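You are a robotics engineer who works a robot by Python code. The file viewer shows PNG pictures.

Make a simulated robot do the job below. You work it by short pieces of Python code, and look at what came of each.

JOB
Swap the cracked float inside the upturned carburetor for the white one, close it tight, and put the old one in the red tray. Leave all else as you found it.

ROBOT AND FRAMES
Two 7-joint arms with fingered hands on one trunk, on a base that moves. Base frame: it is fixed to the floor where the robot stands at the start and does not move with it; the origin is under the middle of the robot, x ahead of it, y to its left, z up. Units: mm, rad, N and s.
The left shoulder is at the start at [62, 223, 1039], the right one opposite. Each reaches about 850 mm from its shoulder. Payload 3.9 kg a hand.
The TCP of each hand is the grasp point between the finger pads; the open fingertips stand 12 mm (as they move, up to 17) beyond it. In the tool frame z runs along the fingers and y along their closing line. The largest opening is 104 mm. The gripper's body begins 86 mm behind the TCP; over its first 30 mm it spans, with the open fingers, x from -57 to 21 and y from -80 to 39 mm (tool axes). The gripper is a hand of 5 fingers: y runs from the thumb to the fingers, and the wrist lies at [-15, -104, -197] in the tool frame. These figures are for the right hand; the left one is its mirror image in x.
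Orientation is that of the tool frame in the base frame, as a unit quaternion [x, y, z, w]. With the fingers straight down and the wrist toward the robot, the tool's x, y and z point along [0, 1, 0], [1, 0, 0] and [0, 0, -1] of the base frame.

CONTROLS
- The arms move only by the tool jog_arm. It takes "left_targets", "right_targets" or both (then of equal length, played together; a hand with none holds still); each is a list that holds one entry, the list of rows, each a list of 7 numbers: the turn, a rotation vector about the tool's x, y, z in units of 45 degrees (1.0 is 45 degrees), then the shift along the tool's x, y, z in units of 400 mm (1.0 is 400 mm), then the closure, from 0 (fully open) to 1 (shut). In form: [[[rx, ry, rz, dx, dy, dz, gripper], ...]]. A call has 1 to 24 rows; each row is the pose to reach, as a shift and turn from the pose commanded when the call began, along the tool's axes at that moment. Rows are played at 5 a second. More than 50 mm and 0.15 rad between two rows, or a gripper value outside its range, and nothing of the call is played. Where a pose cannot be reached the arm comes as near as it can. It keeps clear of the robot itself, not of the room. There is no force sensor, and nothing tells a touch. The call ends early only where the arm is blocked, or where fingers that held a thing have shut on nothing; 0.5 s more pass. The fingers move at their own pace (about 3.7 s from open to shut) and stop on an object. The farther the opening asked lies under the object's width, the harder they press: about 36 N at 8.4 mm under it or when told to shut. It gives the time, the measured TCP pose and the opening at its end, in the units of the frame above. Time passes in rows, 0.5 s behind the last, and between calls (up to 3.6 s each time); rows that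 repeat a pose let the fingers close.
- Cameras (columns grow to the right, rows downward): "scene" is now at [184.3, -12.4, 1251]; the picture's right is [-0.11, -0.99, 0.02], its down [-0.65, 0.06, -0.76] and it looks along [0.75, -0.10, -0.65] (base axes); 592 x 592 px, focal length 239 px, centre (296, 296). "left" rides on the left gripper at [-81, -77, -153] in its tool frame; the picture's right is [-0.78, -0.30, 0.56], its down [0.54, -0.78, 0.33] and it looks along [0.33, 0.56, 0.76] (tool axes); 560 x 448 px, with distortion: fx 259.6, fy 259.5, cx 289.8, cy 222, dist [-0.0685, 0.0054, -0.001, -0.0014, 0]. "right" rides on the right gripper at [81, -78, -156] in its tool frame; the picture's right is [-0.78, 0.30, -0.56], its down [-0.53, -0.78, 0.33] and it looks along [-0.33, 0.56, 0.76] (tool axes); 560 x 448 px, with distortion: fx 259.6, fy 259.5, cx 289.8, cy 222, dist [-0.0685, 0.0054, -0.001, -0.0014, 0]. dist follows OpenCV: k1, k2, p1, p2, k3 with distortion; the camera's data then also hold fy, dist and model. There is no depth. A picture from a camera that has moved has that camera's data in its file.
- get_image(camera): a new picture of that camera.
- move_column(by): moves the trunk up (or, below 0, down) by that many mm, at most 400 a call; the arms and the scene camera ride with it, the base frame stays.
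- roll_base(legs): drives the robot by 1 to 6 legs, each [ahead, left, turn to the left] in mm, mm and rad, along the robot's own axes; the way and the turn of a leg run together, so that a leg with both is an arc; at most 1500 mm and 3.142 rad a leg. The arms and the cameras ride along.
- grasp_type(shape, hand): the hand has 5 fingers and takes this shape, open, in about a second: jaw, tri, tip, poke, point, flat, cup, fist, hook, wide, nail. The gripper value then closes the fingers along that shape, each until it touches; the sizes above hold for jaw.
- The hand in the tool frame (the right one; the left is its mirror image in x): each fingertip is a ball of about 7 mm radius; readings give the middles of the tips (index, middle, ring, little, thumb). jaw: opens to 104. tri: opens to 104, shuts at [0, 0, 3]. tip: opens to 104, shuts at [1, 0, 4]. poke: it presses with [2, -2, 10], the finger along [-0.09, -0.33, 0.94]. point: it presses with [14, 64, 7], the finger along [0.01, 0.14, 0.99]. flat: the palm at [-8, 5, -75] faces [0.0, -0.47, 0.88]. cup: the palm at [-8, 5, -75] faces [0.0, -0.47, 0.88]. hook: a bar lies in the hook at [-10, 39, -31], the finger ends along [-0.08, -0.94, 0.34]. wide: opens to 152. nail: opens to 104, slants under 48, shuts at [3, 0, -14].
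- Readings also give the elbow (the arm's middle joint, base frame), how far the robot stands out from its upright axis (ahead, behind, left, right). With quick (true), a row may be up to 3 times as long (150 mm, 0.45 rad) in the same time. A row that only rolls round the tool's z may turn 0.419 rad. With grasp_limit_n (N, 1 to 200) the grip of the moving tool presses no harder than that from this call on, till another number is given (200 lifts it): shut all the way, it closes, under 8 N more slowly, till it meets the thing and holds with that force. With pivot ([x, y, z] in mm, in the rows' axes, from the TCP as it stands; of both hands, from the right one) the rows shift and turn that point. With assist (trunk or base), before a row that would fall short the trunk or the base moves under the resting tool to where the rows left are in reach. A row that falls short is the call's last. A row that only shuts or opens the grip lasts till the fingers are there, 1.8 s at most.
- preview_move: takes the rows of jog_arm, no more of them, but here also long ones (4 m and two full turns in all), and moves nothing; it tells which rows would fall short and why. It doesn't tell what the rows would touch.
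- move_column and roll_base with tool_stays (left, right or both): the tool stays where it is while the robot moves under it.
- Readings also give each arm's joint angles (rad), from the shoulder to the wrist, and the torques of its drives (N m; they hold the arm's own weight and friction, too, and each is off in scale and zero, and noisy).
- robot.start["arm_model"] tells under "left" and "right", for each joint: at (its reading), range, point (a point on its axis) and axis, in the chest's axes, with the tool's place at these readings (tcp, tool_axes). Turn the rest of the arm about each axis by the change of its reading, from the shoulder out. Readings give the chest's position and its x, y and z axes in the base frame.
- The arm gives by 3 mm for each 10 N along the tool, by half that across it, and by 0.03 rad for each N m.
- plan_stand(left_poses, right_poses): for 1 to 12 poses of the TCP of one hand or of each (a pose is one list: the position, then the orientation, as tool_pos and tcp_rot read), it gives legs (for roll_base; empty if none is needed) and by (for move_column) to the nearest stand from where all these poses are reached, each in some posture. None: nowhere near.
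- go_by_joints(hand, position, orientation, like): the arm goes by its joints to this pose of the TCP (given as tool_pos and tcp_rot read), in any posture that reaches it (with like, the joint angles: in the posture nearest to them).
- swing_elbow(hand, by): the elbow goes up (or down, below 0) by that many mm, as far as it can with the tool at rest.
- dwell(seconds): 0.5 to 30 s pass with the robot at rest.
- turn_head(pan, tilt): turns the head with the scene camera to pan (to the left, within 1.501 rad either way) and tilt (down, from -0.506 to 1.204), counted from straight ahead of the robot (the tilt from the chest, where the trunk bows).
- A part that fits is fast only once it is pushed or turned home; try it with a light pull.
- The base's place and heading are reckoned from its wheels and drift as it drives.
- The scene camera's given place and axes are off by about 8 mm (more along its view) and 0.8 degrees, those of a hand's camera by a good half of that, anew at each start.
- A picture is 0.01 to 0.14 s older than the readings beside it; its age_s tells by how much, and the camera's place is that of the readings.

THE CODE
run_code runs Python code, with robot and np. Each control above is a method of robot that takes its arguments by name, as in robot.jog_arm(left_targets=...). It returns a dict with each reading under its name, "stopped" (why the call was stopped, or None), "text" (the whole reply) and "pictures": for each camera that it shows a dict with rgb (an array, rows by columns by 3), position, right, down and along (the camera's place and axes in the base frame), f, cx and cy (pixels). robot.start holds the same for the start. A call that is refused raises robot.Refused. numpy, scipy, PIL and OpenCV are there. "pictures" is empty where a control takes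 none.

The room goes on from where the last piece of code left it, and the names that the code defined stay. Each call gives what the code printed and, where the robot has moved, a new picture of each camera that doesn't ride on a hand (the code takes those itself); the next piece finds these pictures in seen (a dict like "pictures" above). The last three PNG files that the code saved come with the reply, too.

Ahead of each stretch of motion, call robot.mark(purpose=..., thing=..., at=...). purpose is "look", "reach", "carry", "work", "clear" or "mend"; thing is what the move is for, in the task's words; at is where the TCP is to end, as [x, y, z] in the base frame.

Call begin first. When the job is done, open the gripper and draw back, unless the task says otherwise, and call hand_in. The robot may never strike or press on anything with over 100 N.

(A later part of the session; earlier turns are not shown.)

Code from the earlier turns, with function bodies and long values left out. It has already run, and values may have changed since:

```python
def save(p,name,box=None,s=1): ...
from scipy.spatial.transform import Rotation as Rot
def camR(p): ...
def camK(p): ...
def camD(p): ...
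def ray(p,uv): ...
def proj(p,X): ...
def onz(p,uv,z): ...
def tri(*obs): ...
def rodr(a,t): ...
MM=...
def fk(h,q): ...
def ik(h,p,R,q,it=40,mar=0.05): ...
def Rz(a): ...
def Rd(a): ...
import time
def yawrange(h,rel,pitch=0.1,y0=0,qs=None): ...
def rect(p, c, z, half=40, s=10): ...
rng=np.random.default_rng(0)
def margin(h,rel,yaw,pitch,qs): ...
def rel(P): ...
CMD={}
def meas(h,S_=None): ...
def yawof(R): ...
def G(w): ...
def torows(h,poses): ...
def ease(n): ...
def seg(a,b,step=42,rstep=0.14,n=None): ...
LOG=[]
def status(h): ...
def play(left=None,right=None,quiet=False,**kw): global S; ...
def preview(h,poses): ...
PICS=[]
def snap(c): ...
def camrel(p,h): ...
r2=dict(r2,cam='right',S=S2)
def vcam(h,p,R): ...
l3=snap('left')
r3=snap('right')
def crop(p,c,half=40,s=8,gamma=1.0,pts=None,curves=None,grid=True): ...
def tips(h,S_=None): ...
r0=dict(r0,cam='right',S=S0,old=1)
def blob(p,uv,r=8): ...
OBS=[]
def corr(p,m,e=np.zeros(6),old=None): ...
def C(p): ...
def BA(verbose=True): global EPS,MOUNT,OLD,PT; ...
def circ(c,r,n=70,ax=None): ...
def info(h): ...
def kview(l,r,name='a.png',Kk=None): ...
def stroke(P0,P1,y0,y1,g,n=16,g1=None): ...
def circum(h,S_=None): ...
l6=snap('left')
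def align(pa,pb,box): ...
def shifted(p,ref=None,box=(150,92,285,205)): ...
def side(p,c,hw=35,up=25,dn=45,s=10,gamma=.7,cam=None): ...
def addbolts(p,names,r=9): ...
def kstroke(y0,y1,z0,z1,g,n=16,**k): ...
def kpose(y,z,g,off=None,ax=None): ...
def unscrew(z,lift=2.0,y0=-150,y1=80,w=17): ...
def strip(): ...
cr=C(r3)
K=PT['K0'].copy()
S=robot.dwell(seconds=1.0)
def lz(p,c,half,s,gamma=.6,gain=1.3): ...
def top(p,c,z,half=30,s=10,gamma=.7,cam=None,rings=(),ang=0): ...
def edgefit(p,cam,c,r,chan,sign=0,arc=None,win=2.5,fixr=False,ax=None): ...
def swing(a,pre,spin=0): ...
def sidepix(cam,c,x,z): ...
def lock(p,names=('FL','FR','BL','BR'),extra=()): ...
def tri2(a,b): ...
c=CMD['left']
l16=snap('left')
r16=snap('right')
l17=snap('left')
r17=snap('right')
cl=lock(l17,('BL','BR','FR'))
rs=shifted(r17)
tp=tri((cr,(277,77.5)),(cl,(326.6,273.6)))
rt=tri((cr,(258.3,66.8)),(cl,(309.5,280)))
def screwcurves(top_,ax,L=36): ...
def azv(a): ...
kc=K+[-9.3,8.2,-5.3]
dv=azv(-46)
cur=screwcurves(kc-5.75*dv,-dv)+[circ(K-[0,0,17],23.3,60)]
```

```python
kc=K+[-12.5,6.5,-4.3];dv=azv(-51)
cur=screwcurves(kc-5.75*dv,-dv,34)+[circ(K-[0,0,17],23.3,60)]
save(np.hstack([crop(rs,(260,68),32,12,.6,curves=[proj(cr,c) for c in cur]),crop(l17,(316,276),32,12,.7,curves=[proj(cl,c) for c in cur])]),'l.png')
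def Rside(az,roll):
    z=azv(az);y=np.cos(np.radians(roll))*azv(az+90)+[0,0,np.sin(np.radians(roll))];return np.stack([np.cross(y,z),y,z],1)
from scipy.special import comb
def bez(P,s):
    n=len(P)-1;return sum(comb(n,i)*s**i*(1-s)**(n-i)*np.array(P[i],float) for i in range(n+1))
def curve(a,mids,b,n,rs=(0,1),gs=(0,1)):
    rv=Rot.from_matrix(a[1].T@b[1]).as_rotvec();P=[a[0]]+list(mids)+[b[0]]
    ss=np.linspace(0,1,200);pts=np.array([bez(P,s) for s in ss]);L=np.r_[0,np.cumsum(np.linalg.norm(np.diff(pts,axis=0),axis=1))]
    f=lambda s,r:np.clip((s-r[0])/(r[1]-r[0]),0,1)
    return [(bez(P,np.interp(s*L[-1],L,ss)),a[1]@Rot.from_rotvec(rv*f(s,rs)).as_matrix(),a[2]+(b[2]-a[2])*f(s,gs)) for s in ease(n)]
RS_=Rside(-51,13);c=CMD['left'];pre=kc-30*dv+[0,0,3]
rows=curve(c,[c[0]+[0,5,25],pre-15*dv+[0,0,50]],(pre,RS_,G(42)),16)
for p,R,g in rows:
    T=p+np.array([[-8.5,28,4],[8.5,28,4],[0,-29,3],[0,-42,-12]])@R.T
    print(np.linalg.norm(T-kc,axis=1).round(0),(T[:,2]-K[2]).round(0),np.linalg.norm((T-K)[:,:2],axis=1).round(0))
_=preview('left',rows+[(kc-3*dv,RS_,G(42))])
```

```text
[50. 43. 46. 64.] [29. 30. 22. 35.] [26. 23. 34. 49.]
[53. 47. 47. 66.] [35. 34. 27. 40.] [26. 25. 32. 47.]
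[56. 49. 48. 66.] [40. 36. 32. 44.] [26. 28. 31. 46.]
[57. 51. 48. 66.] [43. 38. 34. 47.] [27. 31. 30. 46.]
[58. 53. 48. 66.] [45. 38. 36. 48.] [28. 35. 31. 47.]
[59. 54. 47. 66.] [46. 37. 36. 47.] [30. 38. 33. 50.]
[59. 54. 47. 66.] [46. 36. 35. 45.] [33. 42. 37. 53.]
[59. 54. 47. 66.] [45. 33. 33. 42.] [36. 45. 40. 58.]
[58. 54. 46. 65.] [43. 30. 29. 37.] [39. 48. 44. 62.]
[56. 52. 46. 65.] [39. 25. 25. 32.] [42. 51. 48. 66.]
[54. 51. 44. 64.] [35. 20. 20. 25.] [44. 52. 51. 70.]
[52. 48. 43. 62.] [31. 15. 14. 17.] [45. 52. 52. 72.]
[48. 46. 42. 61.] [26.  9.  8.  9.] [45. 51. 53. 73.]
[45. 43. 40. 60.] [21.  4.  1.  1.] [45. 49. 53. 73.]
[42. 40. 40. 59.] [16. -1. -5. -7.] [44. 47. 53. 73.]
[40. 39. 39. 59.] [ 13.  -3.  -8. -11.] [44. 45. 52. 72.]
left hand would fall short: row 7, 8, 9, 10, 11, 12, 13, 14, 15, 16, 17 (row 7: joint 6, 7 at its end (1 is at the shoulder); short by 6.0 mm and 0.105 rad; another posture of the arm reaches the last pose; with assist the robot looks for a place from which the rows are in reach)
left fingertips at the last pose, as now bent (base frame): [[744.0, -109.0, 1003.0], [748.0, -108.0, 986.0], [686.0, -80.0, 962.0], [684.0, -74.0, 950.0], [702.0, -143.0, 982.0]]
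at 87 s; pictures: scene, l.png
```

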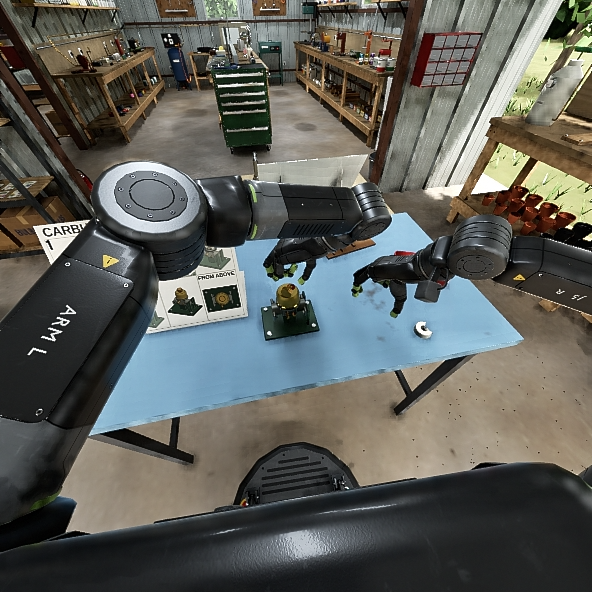

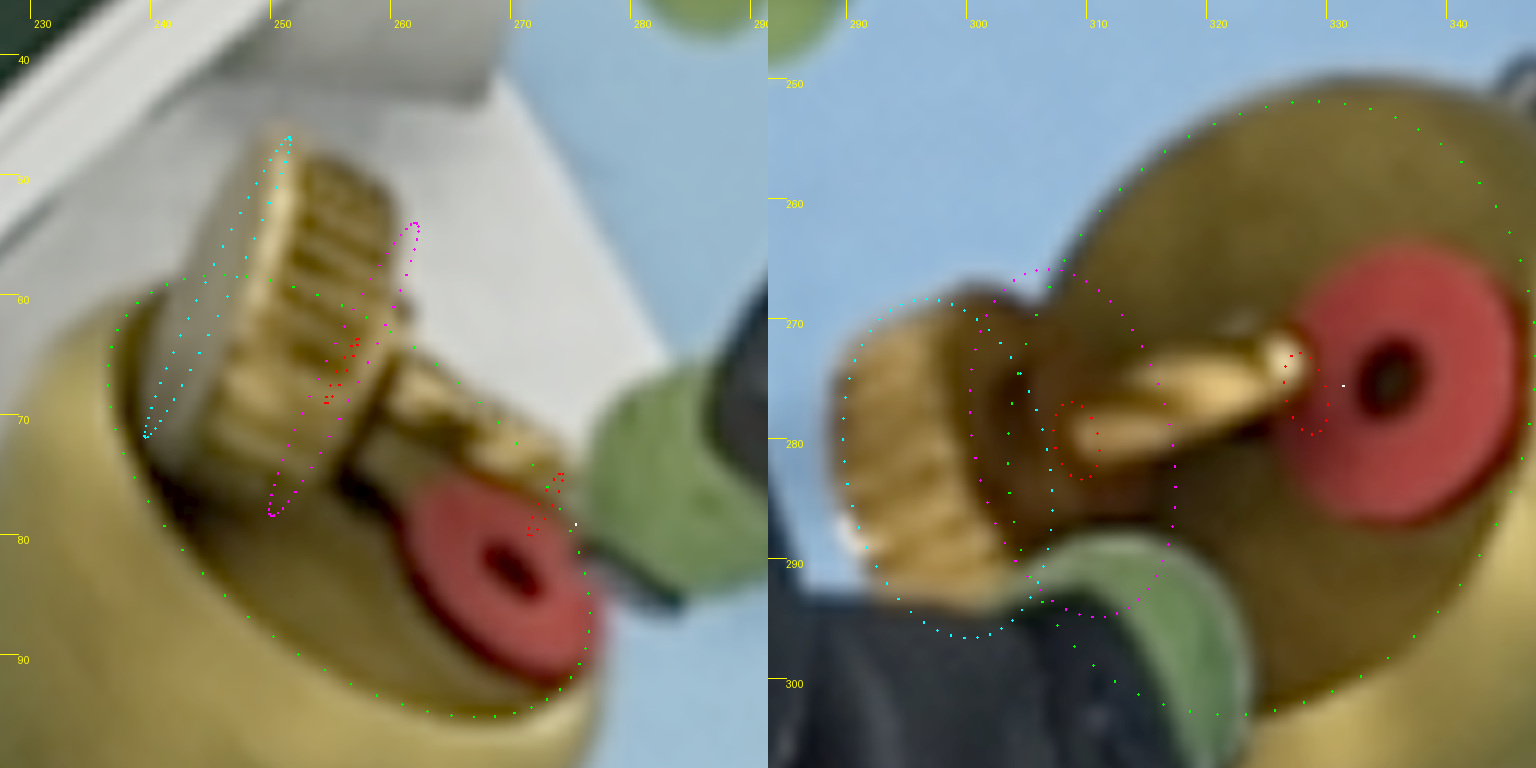

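```python
kc=K+[-12.2,6.6,-4.3];dv=azv(-45);RS_=Rside(-45,13)
Cc=np.array(S['chest axes']).T;cp=np.array(S['chest position']);q0=np.array(S['left_joint angles'])
def sols(h,p,R,n=40,mar=.05):
    out=[];m=MM[h]
    for i in range(n):
        q=rng.uniform(m['rg'][:,0],m['rg'][:,1]);q[:4]=np.array([1.2,.4,-.9,1.5])+rng.normal(0,.4,4)
        q,ok=ik(h,Cc.T@(p-cp),Cc.T@R,q,60,mar)
        if ok and all(np.abs(q-o).max()>.35 for o in out):out.append(q)
    return out
def wfk(h,q):
    p,R,J,P=fk(h,q);return cp+Cc@p,Cc@R,cp+P@Cc.T
print(q0)
for q in sols('left',kc,RS_,80):print(q.round(2),wfk('left',q)[2][3].round())
for y in(-150,-100,-50,0,50):
    print('down',y)
    for q in sols('left',K+[0,0,20],Rd(y),20):print('  ',q.round(2),wfk('left',q)[2][3].round())
```

```text
[ 1.826 -0.279 -1.927  1.091  1.553 -2.007  2.47 ]
[ 0.75  0.27 -1.59  1.87  2.15  1.69 -0.2 ] [585. 238. 963.]
[ 0.41  0.22 -1.23  1.87  1.92  1.37 -0.36] [499. 242. 906.]
[-0.14 -0.2  -0.63  1.86 -1.69 -0.63  2.68] [310. 156. 886.]
[ 0.28  0.17 -1.1   1.86 -1.31 -1.24  2.74] [462. 236. 891.]
[-0.23 -0.34 -0.52  1.86  1.27  0.46 -0.39] [276. 122. 903.]
[-0.01 -0.05 -0.78  1.87  1.61  0.85 -0.47] [360. 193. 876.]
down -150
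   [ 1.34  0.07 -1.02  1.02  1.73 -1.8  -1.39] [ 674.  151. 1132.]
   [ 1.87  0.07 -2.12  1.02 -0.38  1.35  1.4 ] [ 672.  151. 1282.]
   [ 1.23 -0.02 -0.75  1.02 -1.68  1.95  1.76] [ 659.  127. 1100.]
   [ 1.39  0.1  -1.14  1.02 -1.3   1.73  1.74] [ 679.  158. 1147.]
   [ 1.66  0.14 -1.69  1.02  2.34 -1.48 -1.55] [ 685.  169. 1224.]
down -100
   [ 1.    0.11 -0.62  1.54  1.13 -1.7  -0.52] [ 639.  177. 1034.]
   [ 1.94  0.34 -2.07  1.53  2.37 -0.68 -0.71] [ 674.  238. 1303.]
   [ 2.21  0.11 -2.52  1.54  0.1   0.55  1.82] [ 635.  178. 1379.]
   [ 1.98  0.32 -2.12  1.53 -0.7   0.65  2.38] [ 671.  233. 1313.]
   [ 1.31  0.36 -1.15  1.54  1.55 -1.28 -0.42] [ 680.  244. 1125.]
   [ 0.86 -0.16 -0.29  1.53  0.77 -1.96 -0.71] [ 594.  104. 1003.]
down -50
   [ 1.92  0.36 -1.94  1.83 -1.91  0.84 -2.09] [ 676.  246. 1298.]
   [ 1.14  0.29 -1.01  1.83 -2.32  1.53 -2.53] [ 664.  228. 1075.]
   [ 1.56  0.42 -1.51  1.83 -2.07  1.17 -2.27] [ 688.  259. 1194.]
   [ 1.37  0.39 -1.29  1.83  0.97 -1.34  0.77] [ 683.  251. 1140.]
   [ 1.83  0.39 -1.83  1.83  1.19 -0.93  1.  ] [ 682.  253. 1271.]
   [ 2.27  0.14 -2.38  1.83 -1.75  0.42 -1.91] [ 625.  188. 1396.]
   [ 0.68 -0.31 -0.33  1.83  0.09 -1.91 -0.12] [535.  71. 969.]
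   [ 2.22  0.18 -2.32  1.83  1.37 -0.48  1.21] [ 635.  199. 1385.]
down 0
   [ 1.85  0.14 -1.84  1.75  1.16 -1.49  1.9 ] [ 676.  172. 1283.]
   [ 1.53  0.17 -1.48  1.75  0.88 -1.79  1.72] [ 687.  179. 1185.]
   [ 2.07  0.06 -2.07  1.75 -1.8   1.25 -1.16] [ 649.  151. 1346.]
down 50
   [ 1.74 -0.09 -1.74  1.34  1.37 -1.95  2.47] [ 662.   97. 1247.]
   [ 1.75 -0.09 -1.76  1.34 -1.75  1.94 -0.67] [ 661.   96. 1252.]
   [ 2.13 -0.26 -2.25  1.34  1.92 -1.5   2.44] [ 604.   58. 1352.]
at 87 s; pictures: none, as the robot has not moved
```

```python
c=CMD['left'];pre=kc-30*dv+[0,0,3]
def ang(A,B):return np.degrees(Rot.from_matrix(A.T@B).magnitude())
Rm=c[1]@Rot.from_rotvec(Rot.from_matrix(c[1].T@RS_).as_rotvec()/2).as_matrix()
cands=[]
for i in range(160):
    v=rng.normal(size=3);v*=rng.uniform(.25,1.1)/np.linalg.norm(v);R=Rot.from_rotvec(v).as_matrix()@Rm
    cands.append((ang(c[1],R)+ang(R,RS_),R))
cands.sort(key=lambda x:x[0]);good=[];t=time.time()
pm=K+[-25,15,55]
for a,R in cands:
    r=robot.preview_move(left_targets=torows('left',[(pm,R,c[2]),(pre,RS_,c[2]),(kc-3*dv,RS_,c[2])]))
    if 'every row' in r['text']:
        good.append((a,R));print(round(a),R[:,2].round(2),R[:,1].round(2))
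        if len(good)>=6:break
    if time.time()-t>100:break
print(time.time()-t,ang(c[1],RS_),r.keys())
```

```text
103 [ 0.53 -0.74 -0.41] [0.84 0.51 0.16]
106 [ 0.48 -0.79 -0.38] [0.87 0.48 0.1 ]
107 [ 0.5  -0.71 -0.5 ] [0.87 0.43 0.25]
107 [ 0.5  -0.74 -0.45] [ 0.76  0.62 -0.18]
110 [ 0.47 -0.69 -0.55] [0.88 0.39 0.27]
112 [ 0.34 -0.69 -0.64] [0.93 0.35 0.12]
11.92242431640625 96.96607248407166 dict_keys(['stopped', 'text', 'every row is in reach', 'left fingertips at the last pose, as now bent (base frame)', 'pictures'])
at 87 s; pictures: scene
```

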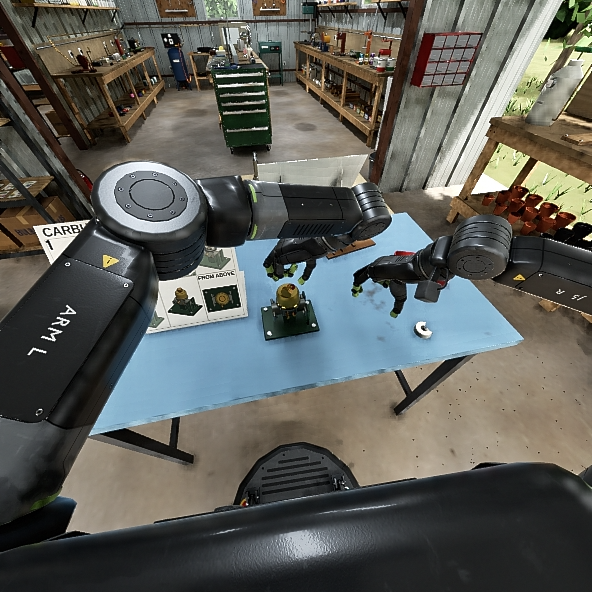

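```python
def slerp(A,B,s):return A@Rot.from_rotvec(Rot.from_matrix(A.T@B).as_rotvec()*s).as_matrix()
def withR(rows,Rs):
    d=np.r_[0,np.cumsum([ang(a,b) for a,b in zip(Rs,Rs[1:])])];out=[]
    for (p,R,g),s in zip(rows,ease(len(rows))):
        x=s*d[-1];k=min(np.searchsorted(d,x,side='right')-1,len(Rs)-2);out.append((p,slerp(Rs[k],Rs[k+1],(x-d[k])/(d[k+1]-d[k])),g))
    return out
base_rows=curve(c,[c[0]+[0,5,35],pre-15*dv+[0,0,60]],(pre,RS_,G(42)),22)
t=time.time();good2=[]
for a,R in good+cands[20::3]:
    r=robot.preview_move(left_targets=torows('left',withR(base_rows,[c[1],R,RS_])+[(kc-3*dv,RS_,c[2])]))
    ok='every row' in r['text'];print(round(a),R[:,2].round(2),R[:,1].round(2),r['text'][:70] if not ok else 'OK')
    if ok:good2.append((a,R))
    if len(good2)>=6 or time.time()-t>100:break
```

```text
103 [ 0.53 -0.74 -0.41] [0.84 0.51 0.16] OK
106 [ 0.48 -0.79 -0.38] [0.87 0.48 0.1 ] OK
107 [ 0.5  -0.71 -0.5 ] [0.87 0.43 0.25] OK
107 [ 0.5  -0.74 -0.45] [ 0.76  0.62 -0.18] left hand would fall short: row 11 (row 11: joint 6, 7 at its end (1 i
110 [ 0.47 -0.69 -0.55] [0.88 0.39 0.27] OK
112 [ 0.34 -0.69 -0.64] [0.93 0.35 0.12] OK
102 [ 0.45 -0.4  -0.8 ] [ 0.54  0.84 -0.11] left hand would fall short: row 8, 9, 10, 11, 12, 13, 14, 15, 16, 17, 
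102 [ 0.56 -0.15 -0.82] [0.37 0.92 0.09] left hand would fall short: row 7, 8, 9, 10, 11, 12, 13, 14, 15, 16, 1
103 [ 0.81 -0.32 -0.48] [0.42 0.9  0.11] left hand would fall short: row 7, 8, 9, 10, 11, 12, 13, 14, 15, 16, 1
103 [ 0.77 -0.24 -0.59] [0.55 0.71 0.44] left hand would fall short: row 9, 10, 11, 12, 13, 14, 15, 16, 17, 18,
103 [ 0.53 -0.74 -0.41] [0.84 0.51 0.16] OK
at 87 s; pictures: scene
```

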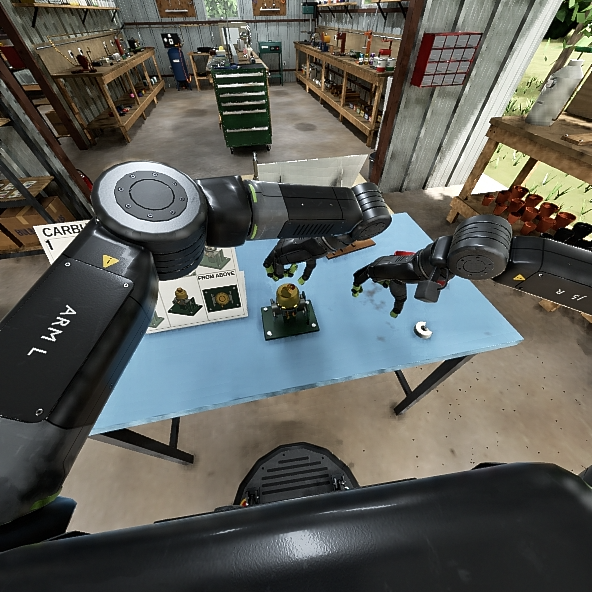

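```python
RWP=good[4][1]
pre=kc-28*dv+[0,0,3];hi=pre-10*dv+[0,0,28]
rows=withR(curve(c,[c[0]+[0,3,50],hi+[0,0,45]],(hi,RS_,G(42)),21),[c[1],RWP,RS_])
rows+=seg(rows[-1],(pre,RS_,G(42)),n=3)
r=preview('left',rows)
if 'every row' in r['text']:
    robot.mark(purpose='mend',thing='thumb screw (pick it up from the bowl top)',at=[float(x) for x in (kc-3*dv).round()])
    SWING=[tuple(c)]+rows
    play(left=rows);info('left');print(S['left_elbow'])
    l18=snap('left');r18=snap('right');rs=shifted(r18);cur=screwcurves(kc-5.75*dv,-dv,34)
    save(np.hstack([l18['rgb'],r18['rgb']]),'a.png',s=1.5)
    save(np.hstack([crop(rs,(245,58),45,8,.6,pts=proj(cr,tips('left')),curves=[proj(cr,c) for c in cur]),crop(l18,(312,265),45,8,.7,pts=proj(C(l18),tips('left')),curves=[proj(C(l18),c) for c in cur])]),'l.png')
```

```text
every row is in reach
left fingertips at the last pose, as now bent (base frame): [[725.0, -90.0, 1006.0], [728.0, -87.0, 989.0], [664.0, -66.0, 965.0], [661.0, -61.0, 953.0], [687.0, -127.0, 985.0]]
left t 91.9 pos [ 704.4 -103.3  991.1] err [-0.5  4.   1. ] yaw 45.1 rerr [ 0.13 -0.13  0.12] w 42.4 stopped None
[[-8.9, 28.5, 3.1], [9.5, 27.2, 3.5]] [0.1, -28.5, 2.7] [0.911, 0.302, -1.806, 1.979, -0.89, -1.902, 3.012] [10.39, -1.98, 4.61, 2.24, -1.28, -0.21, -0.18]
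[618.0, 240.7, 996.4]
at 92 s; pictures: scene, a.png, l.png
```

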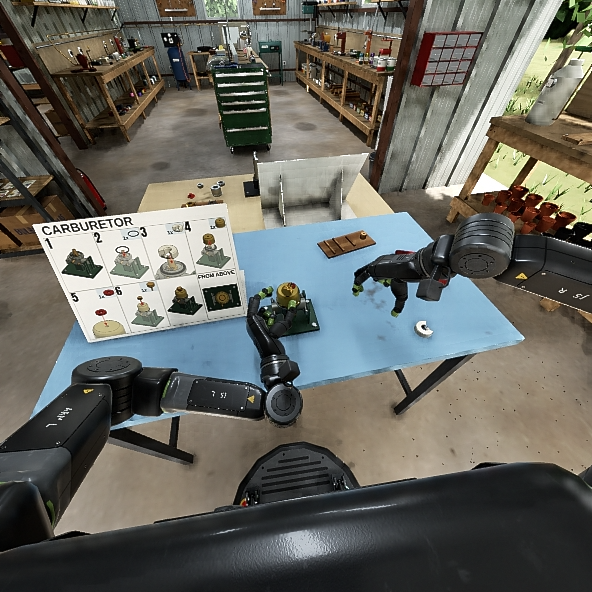

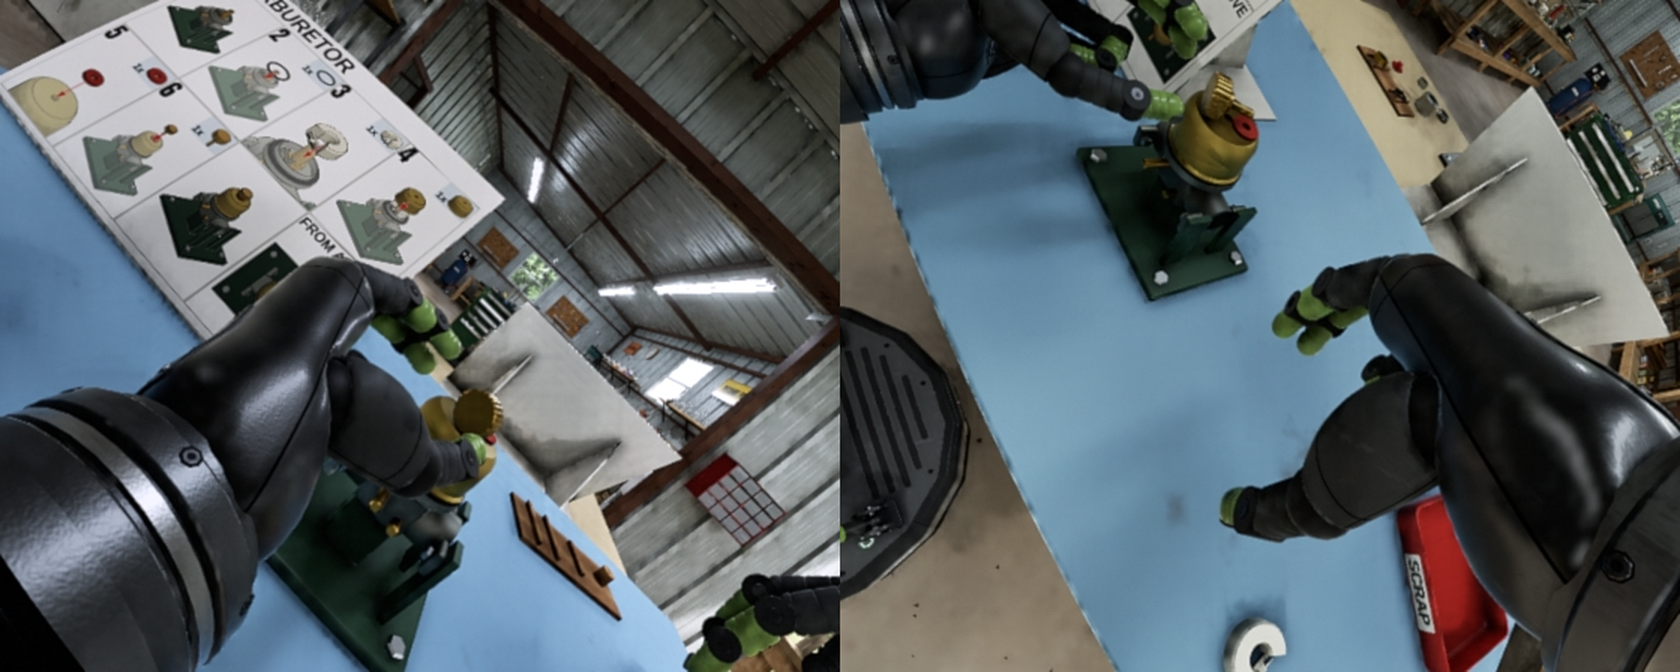

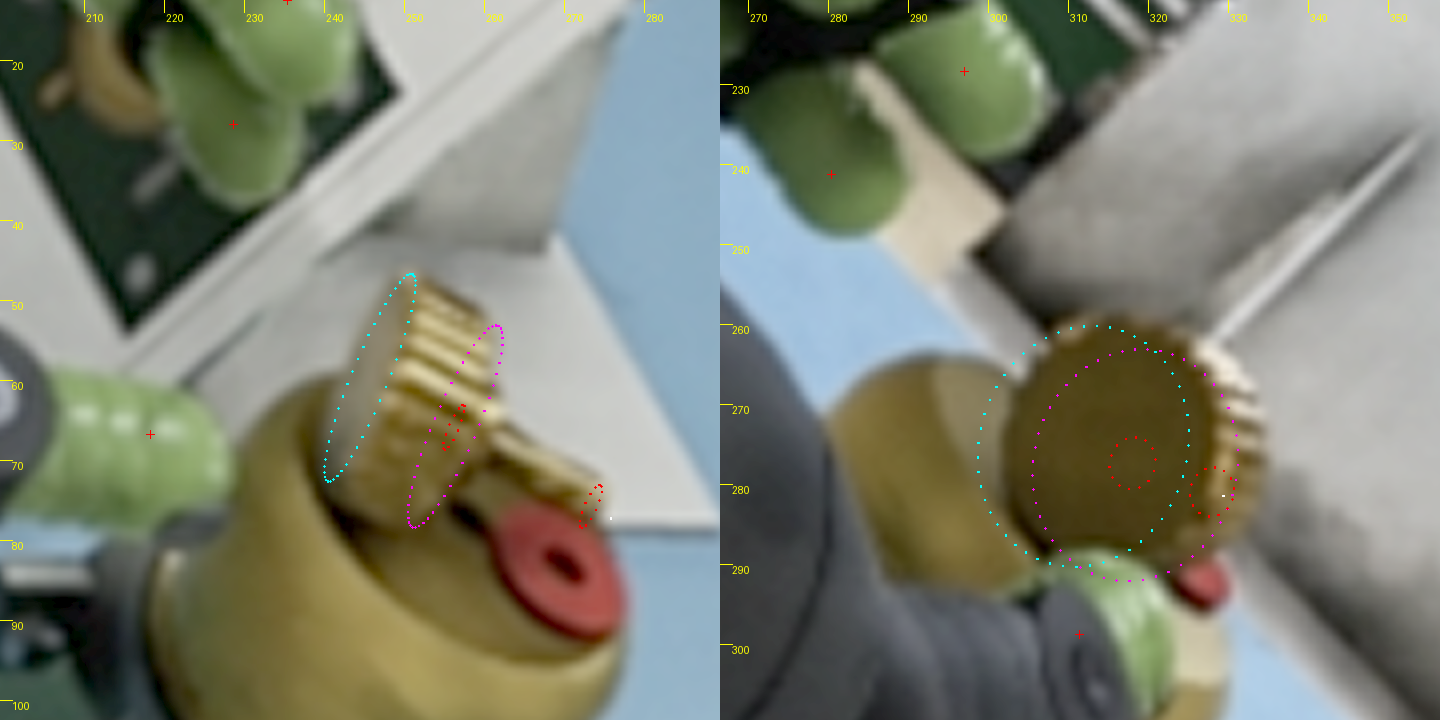

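```python
b=blob(l18,(264.3,429.3),9);print(b,proj(C(l18),PT['FR']));OBS.append((l18,'FR',b,.7))
OBS+=[(l18,'K1',np.array([315.3,274.9]),.5),(r3,'K1',np.array([245.2,59.8]),.7),(l17,'K1',np.array([297.3,281.8]),1.0)]
addbolts(l17,['BL','BR','FR'])
OBS+=[(r3,'W1',np.array([270,82.6]),.4),(l17,'W1',np.array([335.5,275.1]),.4)]
Kold=K.copy();BA();K=PT['K0'].copy();cr=C(r3)
print(PT['K1']-K,PT['W1']-K)
kc=PT['K1']+5.75*dv;cur=screwcurves(kc-5.75*dv,-dv,34)
save(np.hstack([crop(rs,(245,58),45,8,.6,pts=proj(cr,tips('left')),curves=[proj(cr,c) for c in cur]),crop(l18,(312,265),45,8,.7,pts=proj(C(l18),tips('left')),curves=[proj(C(l18),c) for c in cur])]),'l.png')
def meanrel(h):
    rel=[camrel(p,h) for p in PICS if p['cam']==h];u={tuple(a.round(3)):b for a,b in rel}
    return np.mean(list(u),0),Rot.from_matrix(list(u.values())).mean().as_matrix(),np.std(list(u),0)
print(meanrel('left'),meanrel('right'))
def toolfromcam(cam,h):
    t,R,_=meanrel(h);m=MOUNT[h];t=t+R@m[:3];R=R@Rot.from_rotvec(m[3:]).as_matrix()
    Rt=camR(cam)@R.T;return cam['position']-Rt@t,Rt
tpv,Rtv=toolfromcam(C(l18),'left');print(tpv,meas('left')[0],Rtv.T@(kc-tpv))
```

```text
[264.507 431.269] [[261.816 432.738]]
BL [0.2 0.2]; BR [-0.7  0. ]; FR [-0.2  0.5]; 
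cost 20.556018428132973 88 
 {'left': array([ -7.914,   2.471, -10.915,  -0.002,  -0.   ,  -0.005]), 'right': array([-0.437,  0.151,  8.118, -0.003, -0.005, -0.005])} [ 2.416 -3.253  0.002] [-0.317 -0.334 -0.802]
BL [787.4 -80.6 865.2] [0.4 0.4 0.8]
BR [ 766.8 -200.8  865.2] [0.4 0.4 0.8]
FL [707.  -66.9 865.2] [0.4 0.4 0.8]
FR [ 686.3 -187.1  865.2] [0.4 0.4 0.8]
K0 [ 736.9 -133.8  993. ] [0.4 0.4 0.8]
K1 [ 719.7 -123.5  989.5] [0.7 0.6 0.6]
W1 [ 743.7 -145.8  979.6] [0.5 0.6 0.9]
maxres 1.4921031619688279
[-17.195  10.28   -3.474] [  6.767 -11.991 -13.401]
(array([ -81.362,  -76.892, -153.417]), array([[-0.776,  0.534,  0.335],
       [-0.296, -0.777,  0.555],
       [ 0.557,  0.332,  0.761]]), array([0.751, 0.575, 0.729])) (array([  80.727,  -77.903, -155.804]), array([[-0.776, -0.535, -0.334],
       [ 0.297, -0.777,  0.556],
       [-0.557,  0.332,  0.761]]), array([0.57 , 0.823, 0.817]))
[ 705.152 -103.869  991.442] [ 704.4 -103.3  991.1] [ 1.11  -4.024 29.911]
at 92 s; pictures: l.png
```

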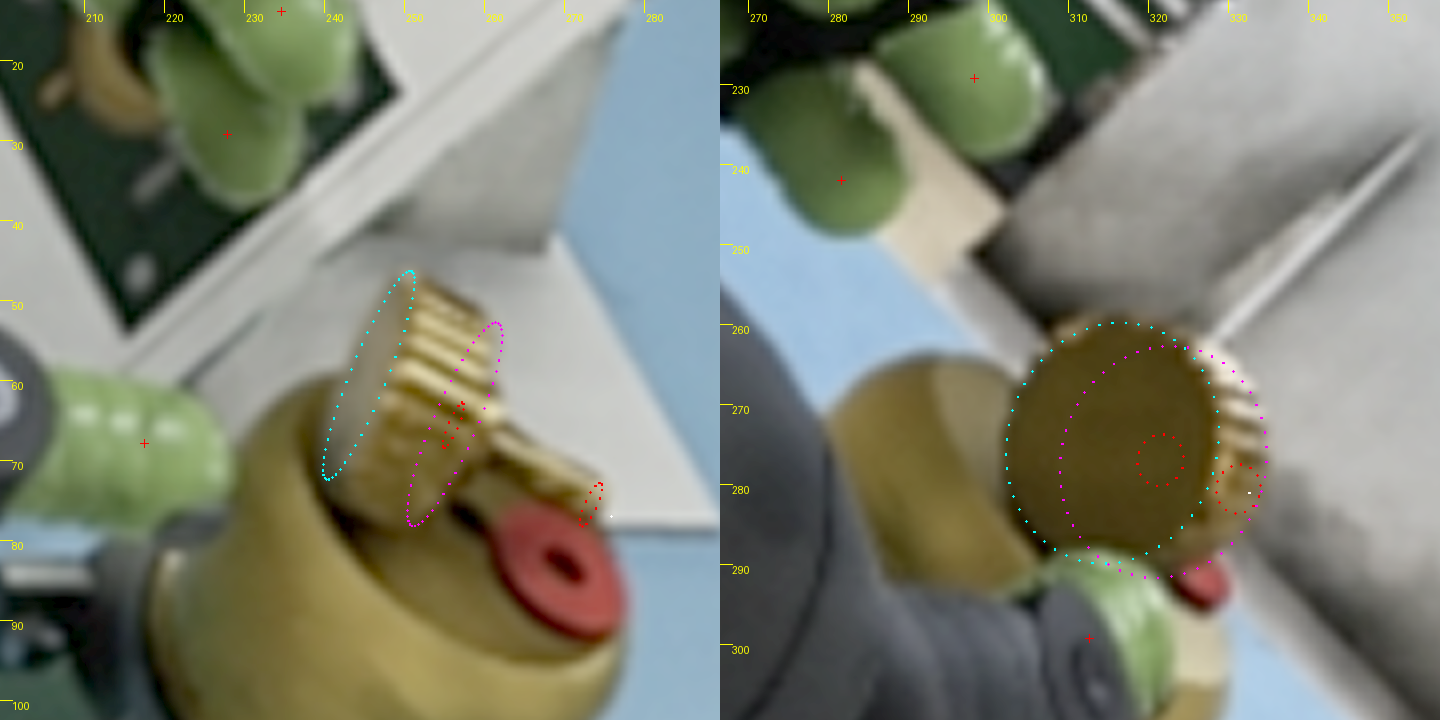

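```python
c=CMD['left'];d=RS_@np.array([0.3,-4.3,27.4])
rows=curve(c,[c[0]+RS_@np.array([0,-4,10])],(c[0]+d,RS_,G(36)),5)
play(left=rows);info('left')
l19=snap('left');r19=snap('right');rs=shifted(r19)
print(meas('left')[1].T@(kc-meas('left')[0]))
save(np.hstack([crop(rs,(250,60),40,9,.6,pts=proj(cr,tips('left'))),crop(l19,(302,262),40,9,.7,pts=proj(C(l19),tips('left')),curves=[proj(C(l19),c) for c in cur[:2]])]),'l.png')
```

```text
left t 93.2 pos [ 721.4 -126.4  989.6] err [0.  3.1 0.7] yaw 45.1 rerr [ 0.15 -0.06  0.16] w 34.8 stopped None
[[-9.7, 25.6, 3.9], [8.7, 24.4, 3.5]] [0.5, -26.4, 3.7] [0.801, 0.271, -1.648, 1.894, -0.953, -1.758, 2.946] [10.48, -2.14, 5.1, 2.88, -1.36, -0.03, -0.28]
[0.287 0.808 2.506]
at 93 s; pictures: scene, l.png
```

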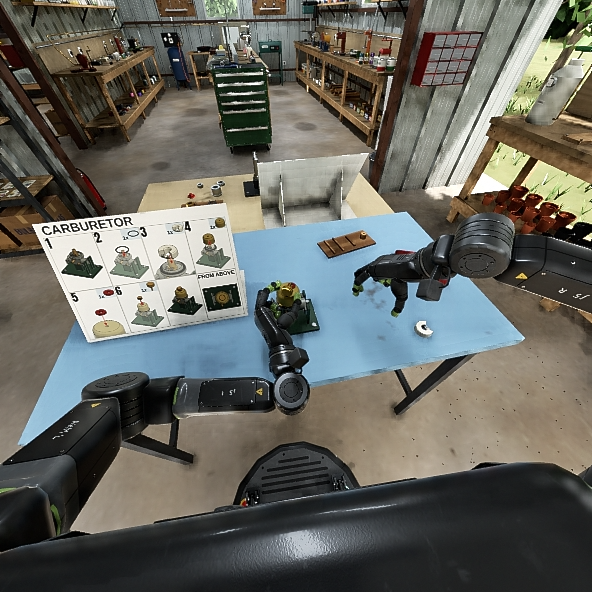

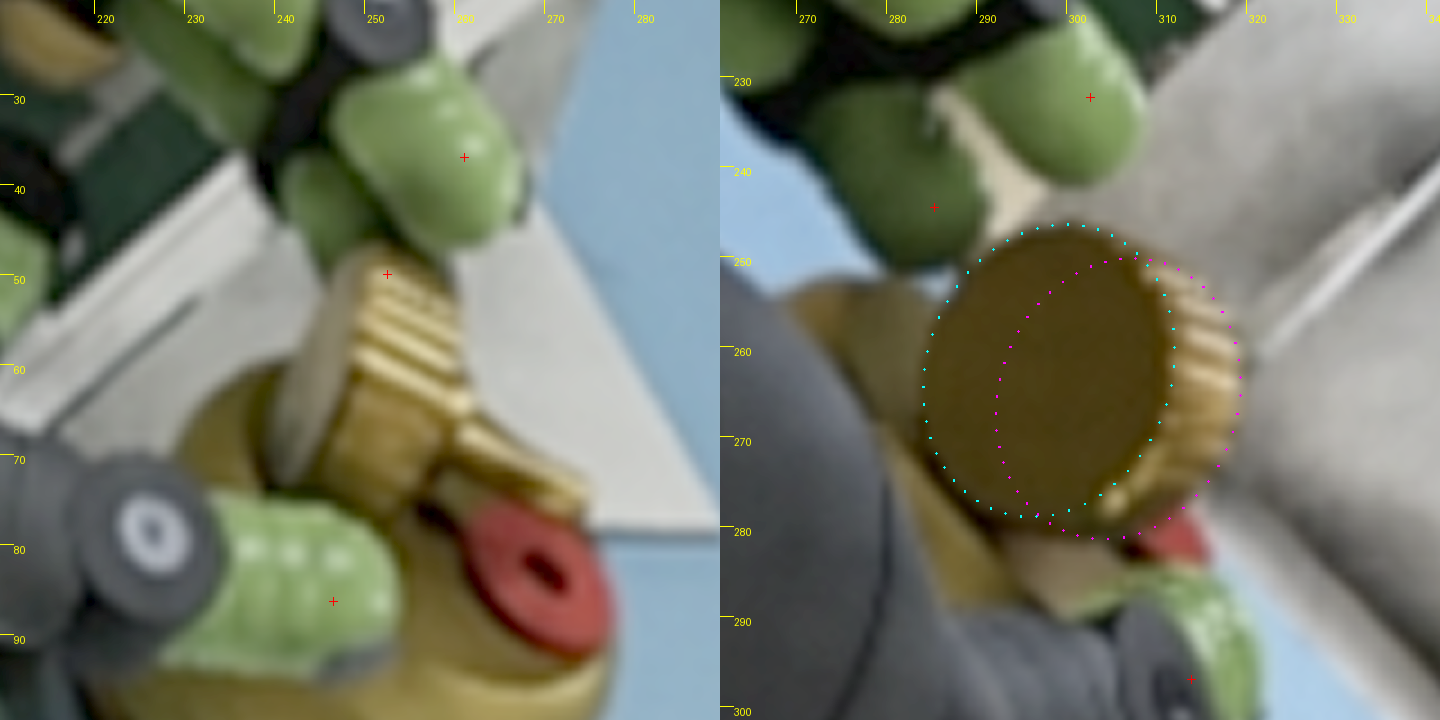

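```python
c=CMD['left']
play(left=[(c[0],RS_,G(28)),(c[0],RS_,G(22)),(c[0]+[0,0,.3],RS_,G(17)),(c[0]+[0,0,.6],RS_,G(17)),(c[0]+[0,0,2],RS_,G(17)),(c[0]+[0,0,5],RS_,G(17))]);info('left');print(circum('left'))
l20=snap('left');r20=snap('right');rs=shifted(r20)
save(np.hstack([crop(rs,(255,60),40,9,.6),crop(l20,(302,262),40,9,.7)]),'l.png')
```

```text
left t 96.3 pos [ 720.4 -127.9  995.1] err [-1.   1.6  1.2] yaw 45.1 rerr [ 0.13 -0.13  0.12] w 21.4 stopped None
[[-8.6, 17.4, 3.2], [9.1, 17.0, 3.5]] [1.0, -16.9, 1.7] [0.7, 0.267, -1.532, 1.902, -1.028, -1.669, 2.873] [10.33, -2.06, 4.61, 3.09, -1.42, 0.01, -0.21]
(array([-0.1,  1.3]), 18.2, array([ 723.2, -129. ,  995.5]))
at 96 s; pictures: scene, l.png
```

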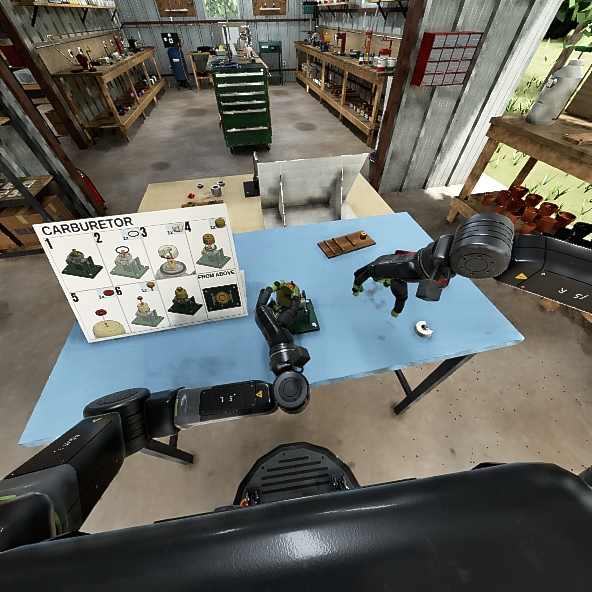

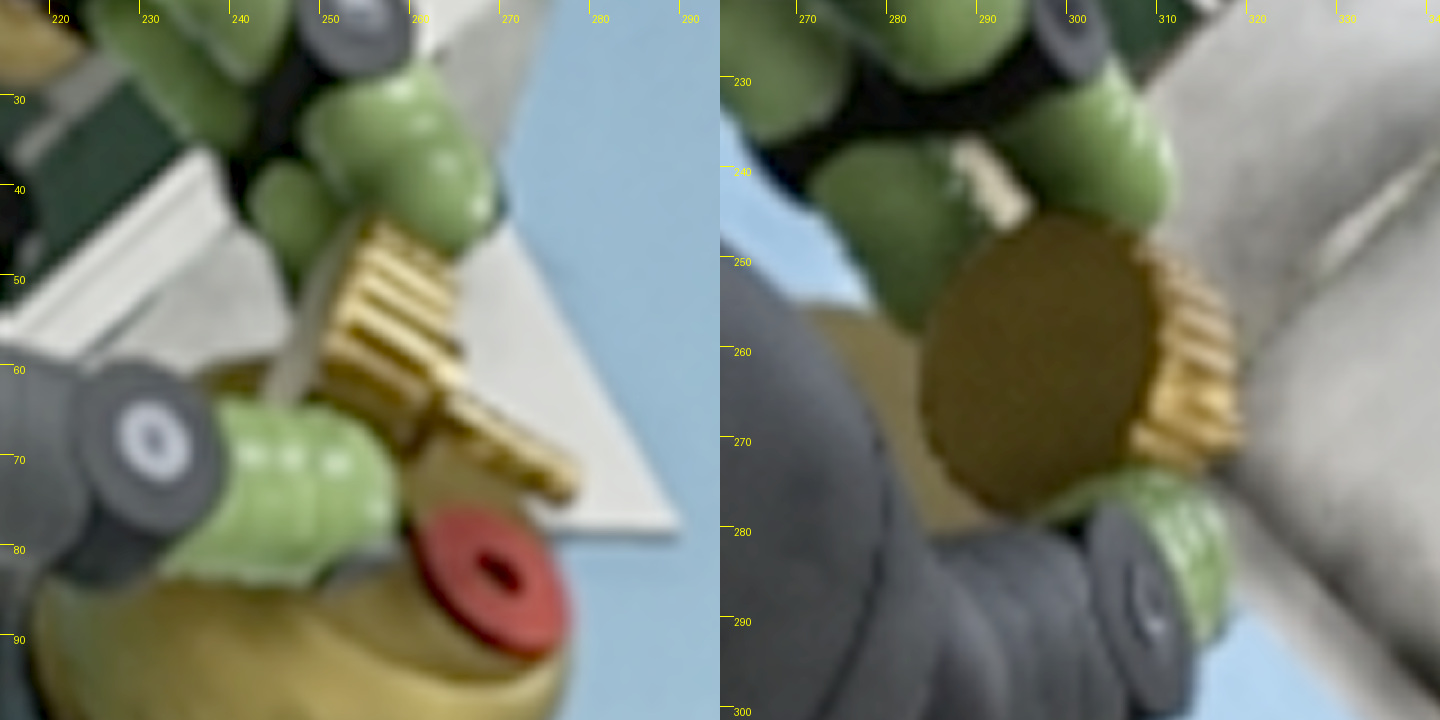

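```python
er=np.array([meas('right',s)[0]-c['right'][0] for c,s in LOG]);print(er.mean(0),er.std(0))
print(np.degrees(np.mean([Rot.from_matrix(meas('right',s)[1]@c['right'][1].T).as_rotvec() for c,s in LOG],0)))
CMD['right'][0]=CMD['right'][0]+er.mean(0)
print('sign foot',tri((C(r3),(290,79.3)),(C(l6),(514.7,126.7)),(C(r2),(90,135))))
print('stain',tri((C(r3),(223.5,338)),(C(l3),(314.5,168)),(C(r2),(161,339)),(C(r0),(261,250))))
print('float',tri((C(r3),(279.3,436)),(C(r2),(216.3,358)),(C(r0),(304.6,283.6))))
c=CMD['left'];LH=K+[-62,125,5]
rl=curve(c,[c[0]+[-10,15,14]],(LH,RS_,c[2]),8)
preview('left',rl)
cR=CMD['right'];YB=-10
rr=curve(cR,[cR[0]+[40,60,40]],(np.array([K[0]-.6,K[1],1012]),Rd(YB),G(76)),9)
preview('right',rr+[(np.array([K[0],K[1],963]),Rd(YB),.3),(np.array([K[0],K[1],1020]),Rd(YB),.3),(np.array([715,-300,1000]),Rd(YB),.3),(np.array([715,-300,870]),Rd(YB),.3)])
print(proj(vcam('left',LH,RS_),[K,K-[0,0,50]]))
```

```text
[0.909 1.627 2.177] [0.568 0.431 0.611]
[0.131 0.022 0.016]
sign foot (array([978.6, -60.1, 851.1]), [0.2, 0.9, 1.0])
stain (array([ 590.7, -339.2,  850.2]), [0.1, 0.4, 0.6, 0.4])
float (array([ 568.4, -455.6,  866.3]), [0.8, 1.8, 1.2])
every row is in reach
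left fingertips at the last pose, as now bent (base frame): [[688.0, 1.0, 1011.0], [690.0, 4.0, 994.0], [629.0, 40.0, 973.0], [627.0, 44.0, 961.0], [665.0, -20.0, 995.0]]
every row is in reach
right fingertips at the last pose, as now bent (base frame): [[760.0, -299.0, 866.0], [757.0, -316.0, 866.0], [703.0, -323.0, 924.0], [700.0, -334.0, 931.0], [669.0, -292.0, 866.0]]
[[378.245 329.153]
 [342.639 357.518]]
at 96 s; pictures: scene
```

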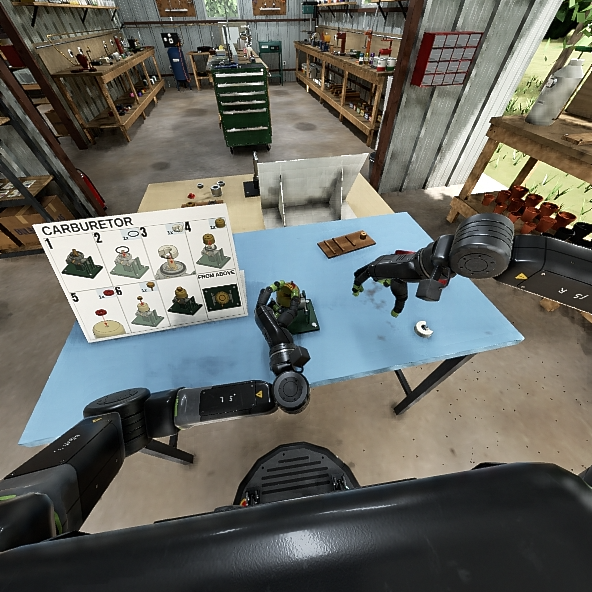

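```python
robot.mark(purpose='reach',thing='float bowl of the carburetor (the left hand holds the screw aside)',at=[737,-134,964])
play(left=rl,right=[tuple(cR)]*3+rr);info('right');info('left');print(S['left_elbow'],S['right_elbow'])
l21=snap('left');r21=snap('right')
save(np.hstack([l21['rgb'],r21['rgb']]),'a.png',s=1.5)
bowlm=[(-16.5,23.5),(-22,28.5),(-48,30)]
save(np.hstack([crop(p,proj(C(p),K-[0,0,25])[0],50,7,.7,pts=proj(C(p),tips('right')),curves=[proj(C(p),circ(K+[0,0,dz],r,50)) for dz,r in bowlm]) for p in(l21,r21)]),'l.png')
```

```text
left t 100.0 pos [676.4  -5.7 999.2] err [1.5 3.1 1.2] yaw 45.1 rerr [ 0.13 -0.13  0.12] w 20.1 stopped None
right t 100.0 pos [ 737.2 -133.8 1010.9] err [ 0.9 -0.  -1.1] yaw -10.1 rerr [-0.03 -0.32 -0.14] w 76.9 stopped None
[[9.7, 44.4, 4.0], [-9.1, 45.8, 4.3]] [-0.3, -45.7, 3.1] [1.433, 0.456, -1.363, 1.967, -2.295, 1.625, -1.799] [16.47, 0.87, 6.33, -0.22, -0.77, -0.11, 0.03]
[[-8.6, 17.4, 3.2], [7.7, 17.1, 3.2]] [0.0, -17.3, 2.9] [0.475, 0.611, -1.496, 2.262, -1.22, -1.637, 2.848] [6.45, 1.16, 3.61, 3.52, -1.41, -0.01, -0.22]
[525.0, 361.6, 948.9] [514.5, -405.9, 1156.4]
at 100 s; pictures: scene, a.png, l.png
```

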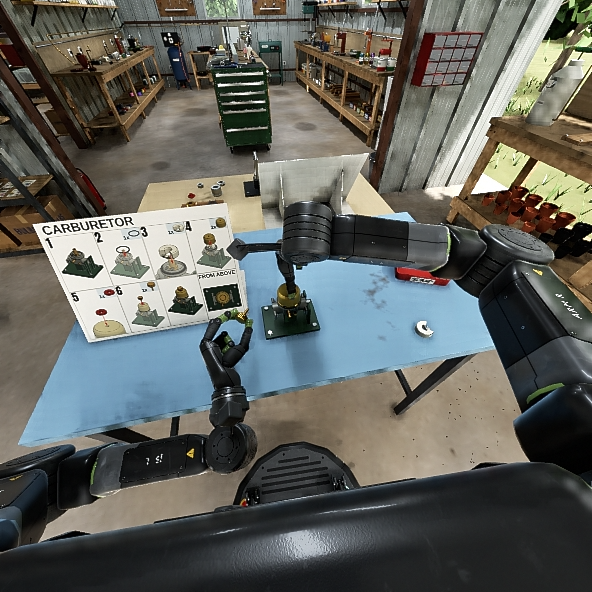

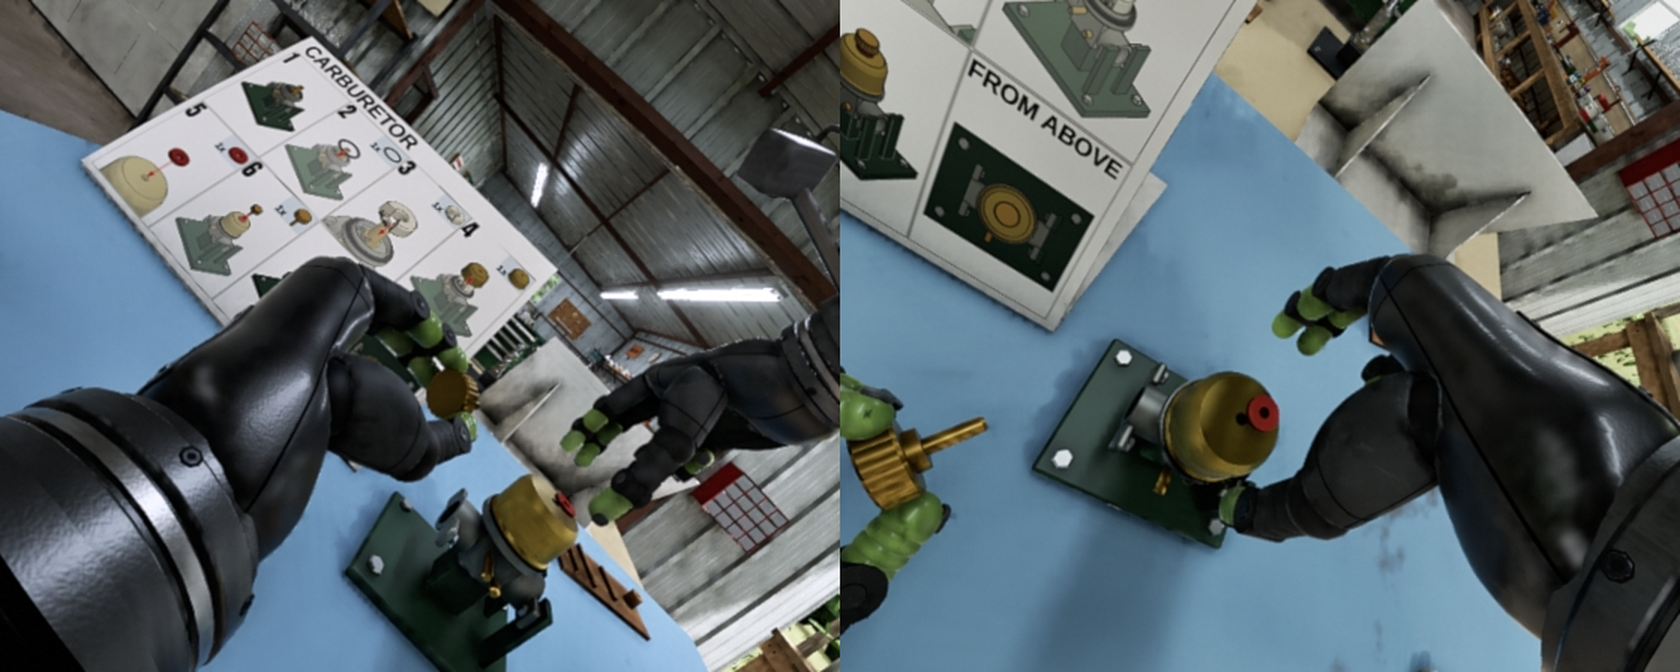

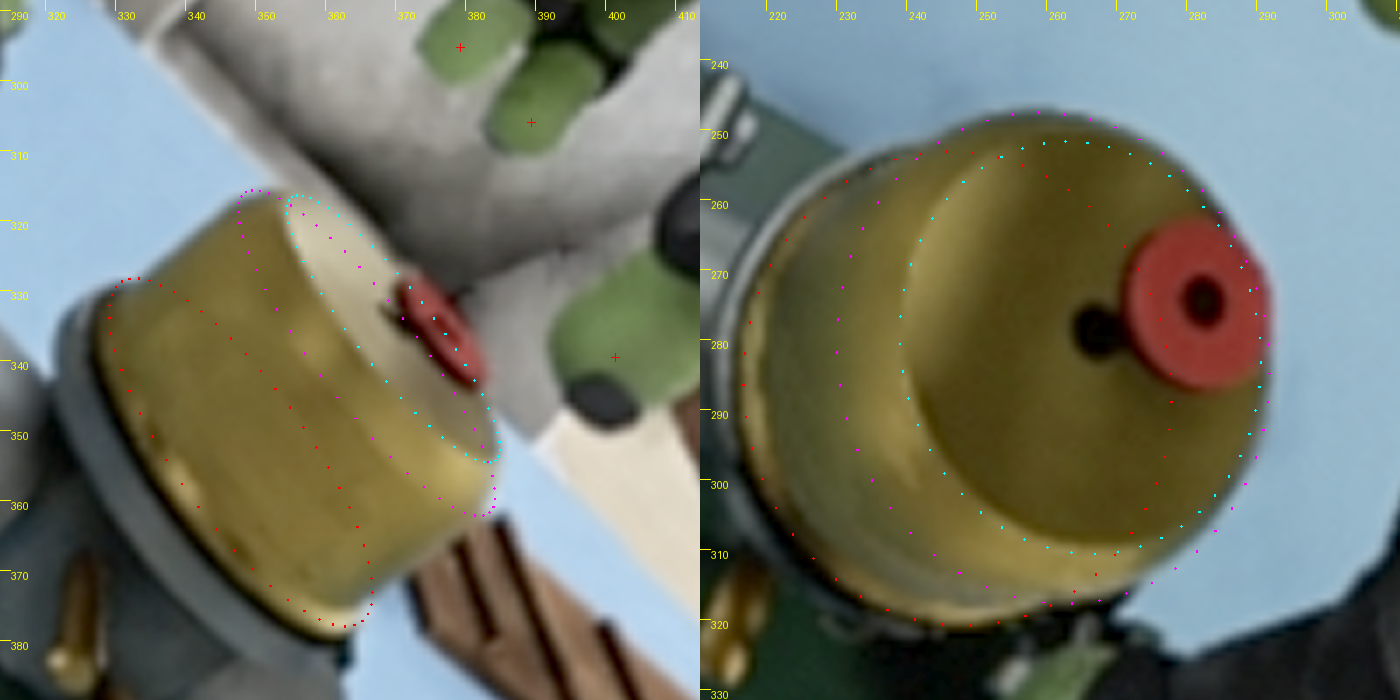

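```python
addbolts(r21,['BL','FL']);addbolts(l21,['FL']);OBS+=[(r21,'W1',np.array([282.3,274.4]),.4),(l21,'W1',np.array([377.3,335.5]),.5)];BA(False);K=PT['K0'].copy();print(K,MOUNT)
cR=CMD['right'];PB=np.array([K[0]-1.0,K[1],964.5])
play(right=seg(cR,(PB,Rd(YB),G(72)),n=4)+[(PB,Rd(YB),G(49))]*2);info('right');print(circum('right'))
l22=snap('left');r22=snap('right')
save(np.hstack([crop(p,proj(C(p),K-[0,0,25])[0],50,7,.7,pts=proj(C(p),tips('right'))) for p in(l22,r22)]),'l.png')
```

```text
BL [ 0.3 -1.3]; FL [ 0.1 -0.8]; 
FL [ 1.2 -0.5]; 
[ 736.852 -133.787  993.26 ] {'left': array([ -7.871,   2.275, -11.604,  -0.001,  -0.001,  -0.004]), 'right': array([-0.688,  0.636,  7.506, -0.003, -0.004, -0.004])}
right t 102.8 pos [ 737.4 -134.7  965.7] err [ 1.5 -0.9  1.2] yaw -10.1 rerr [-0.03 -0.32 -0.14] w 50.0 stopped None
[[9.3, 33.0, 3.6], [-8.7, 32.1, 4.6]] [0.0, -33.9, 2.3] [1.361, 0.468, -1.429, 1.958, -2.389, 1.555, -1.777] [15.87, 0.22, 6.41, -0.51, -1.08, -0.17, -0.02]
(array([ 1.9, -0.1]), 33.9, array([ 737.7, -132.8,  962.2]))
at 103 s; pictures: scene, l.png
```

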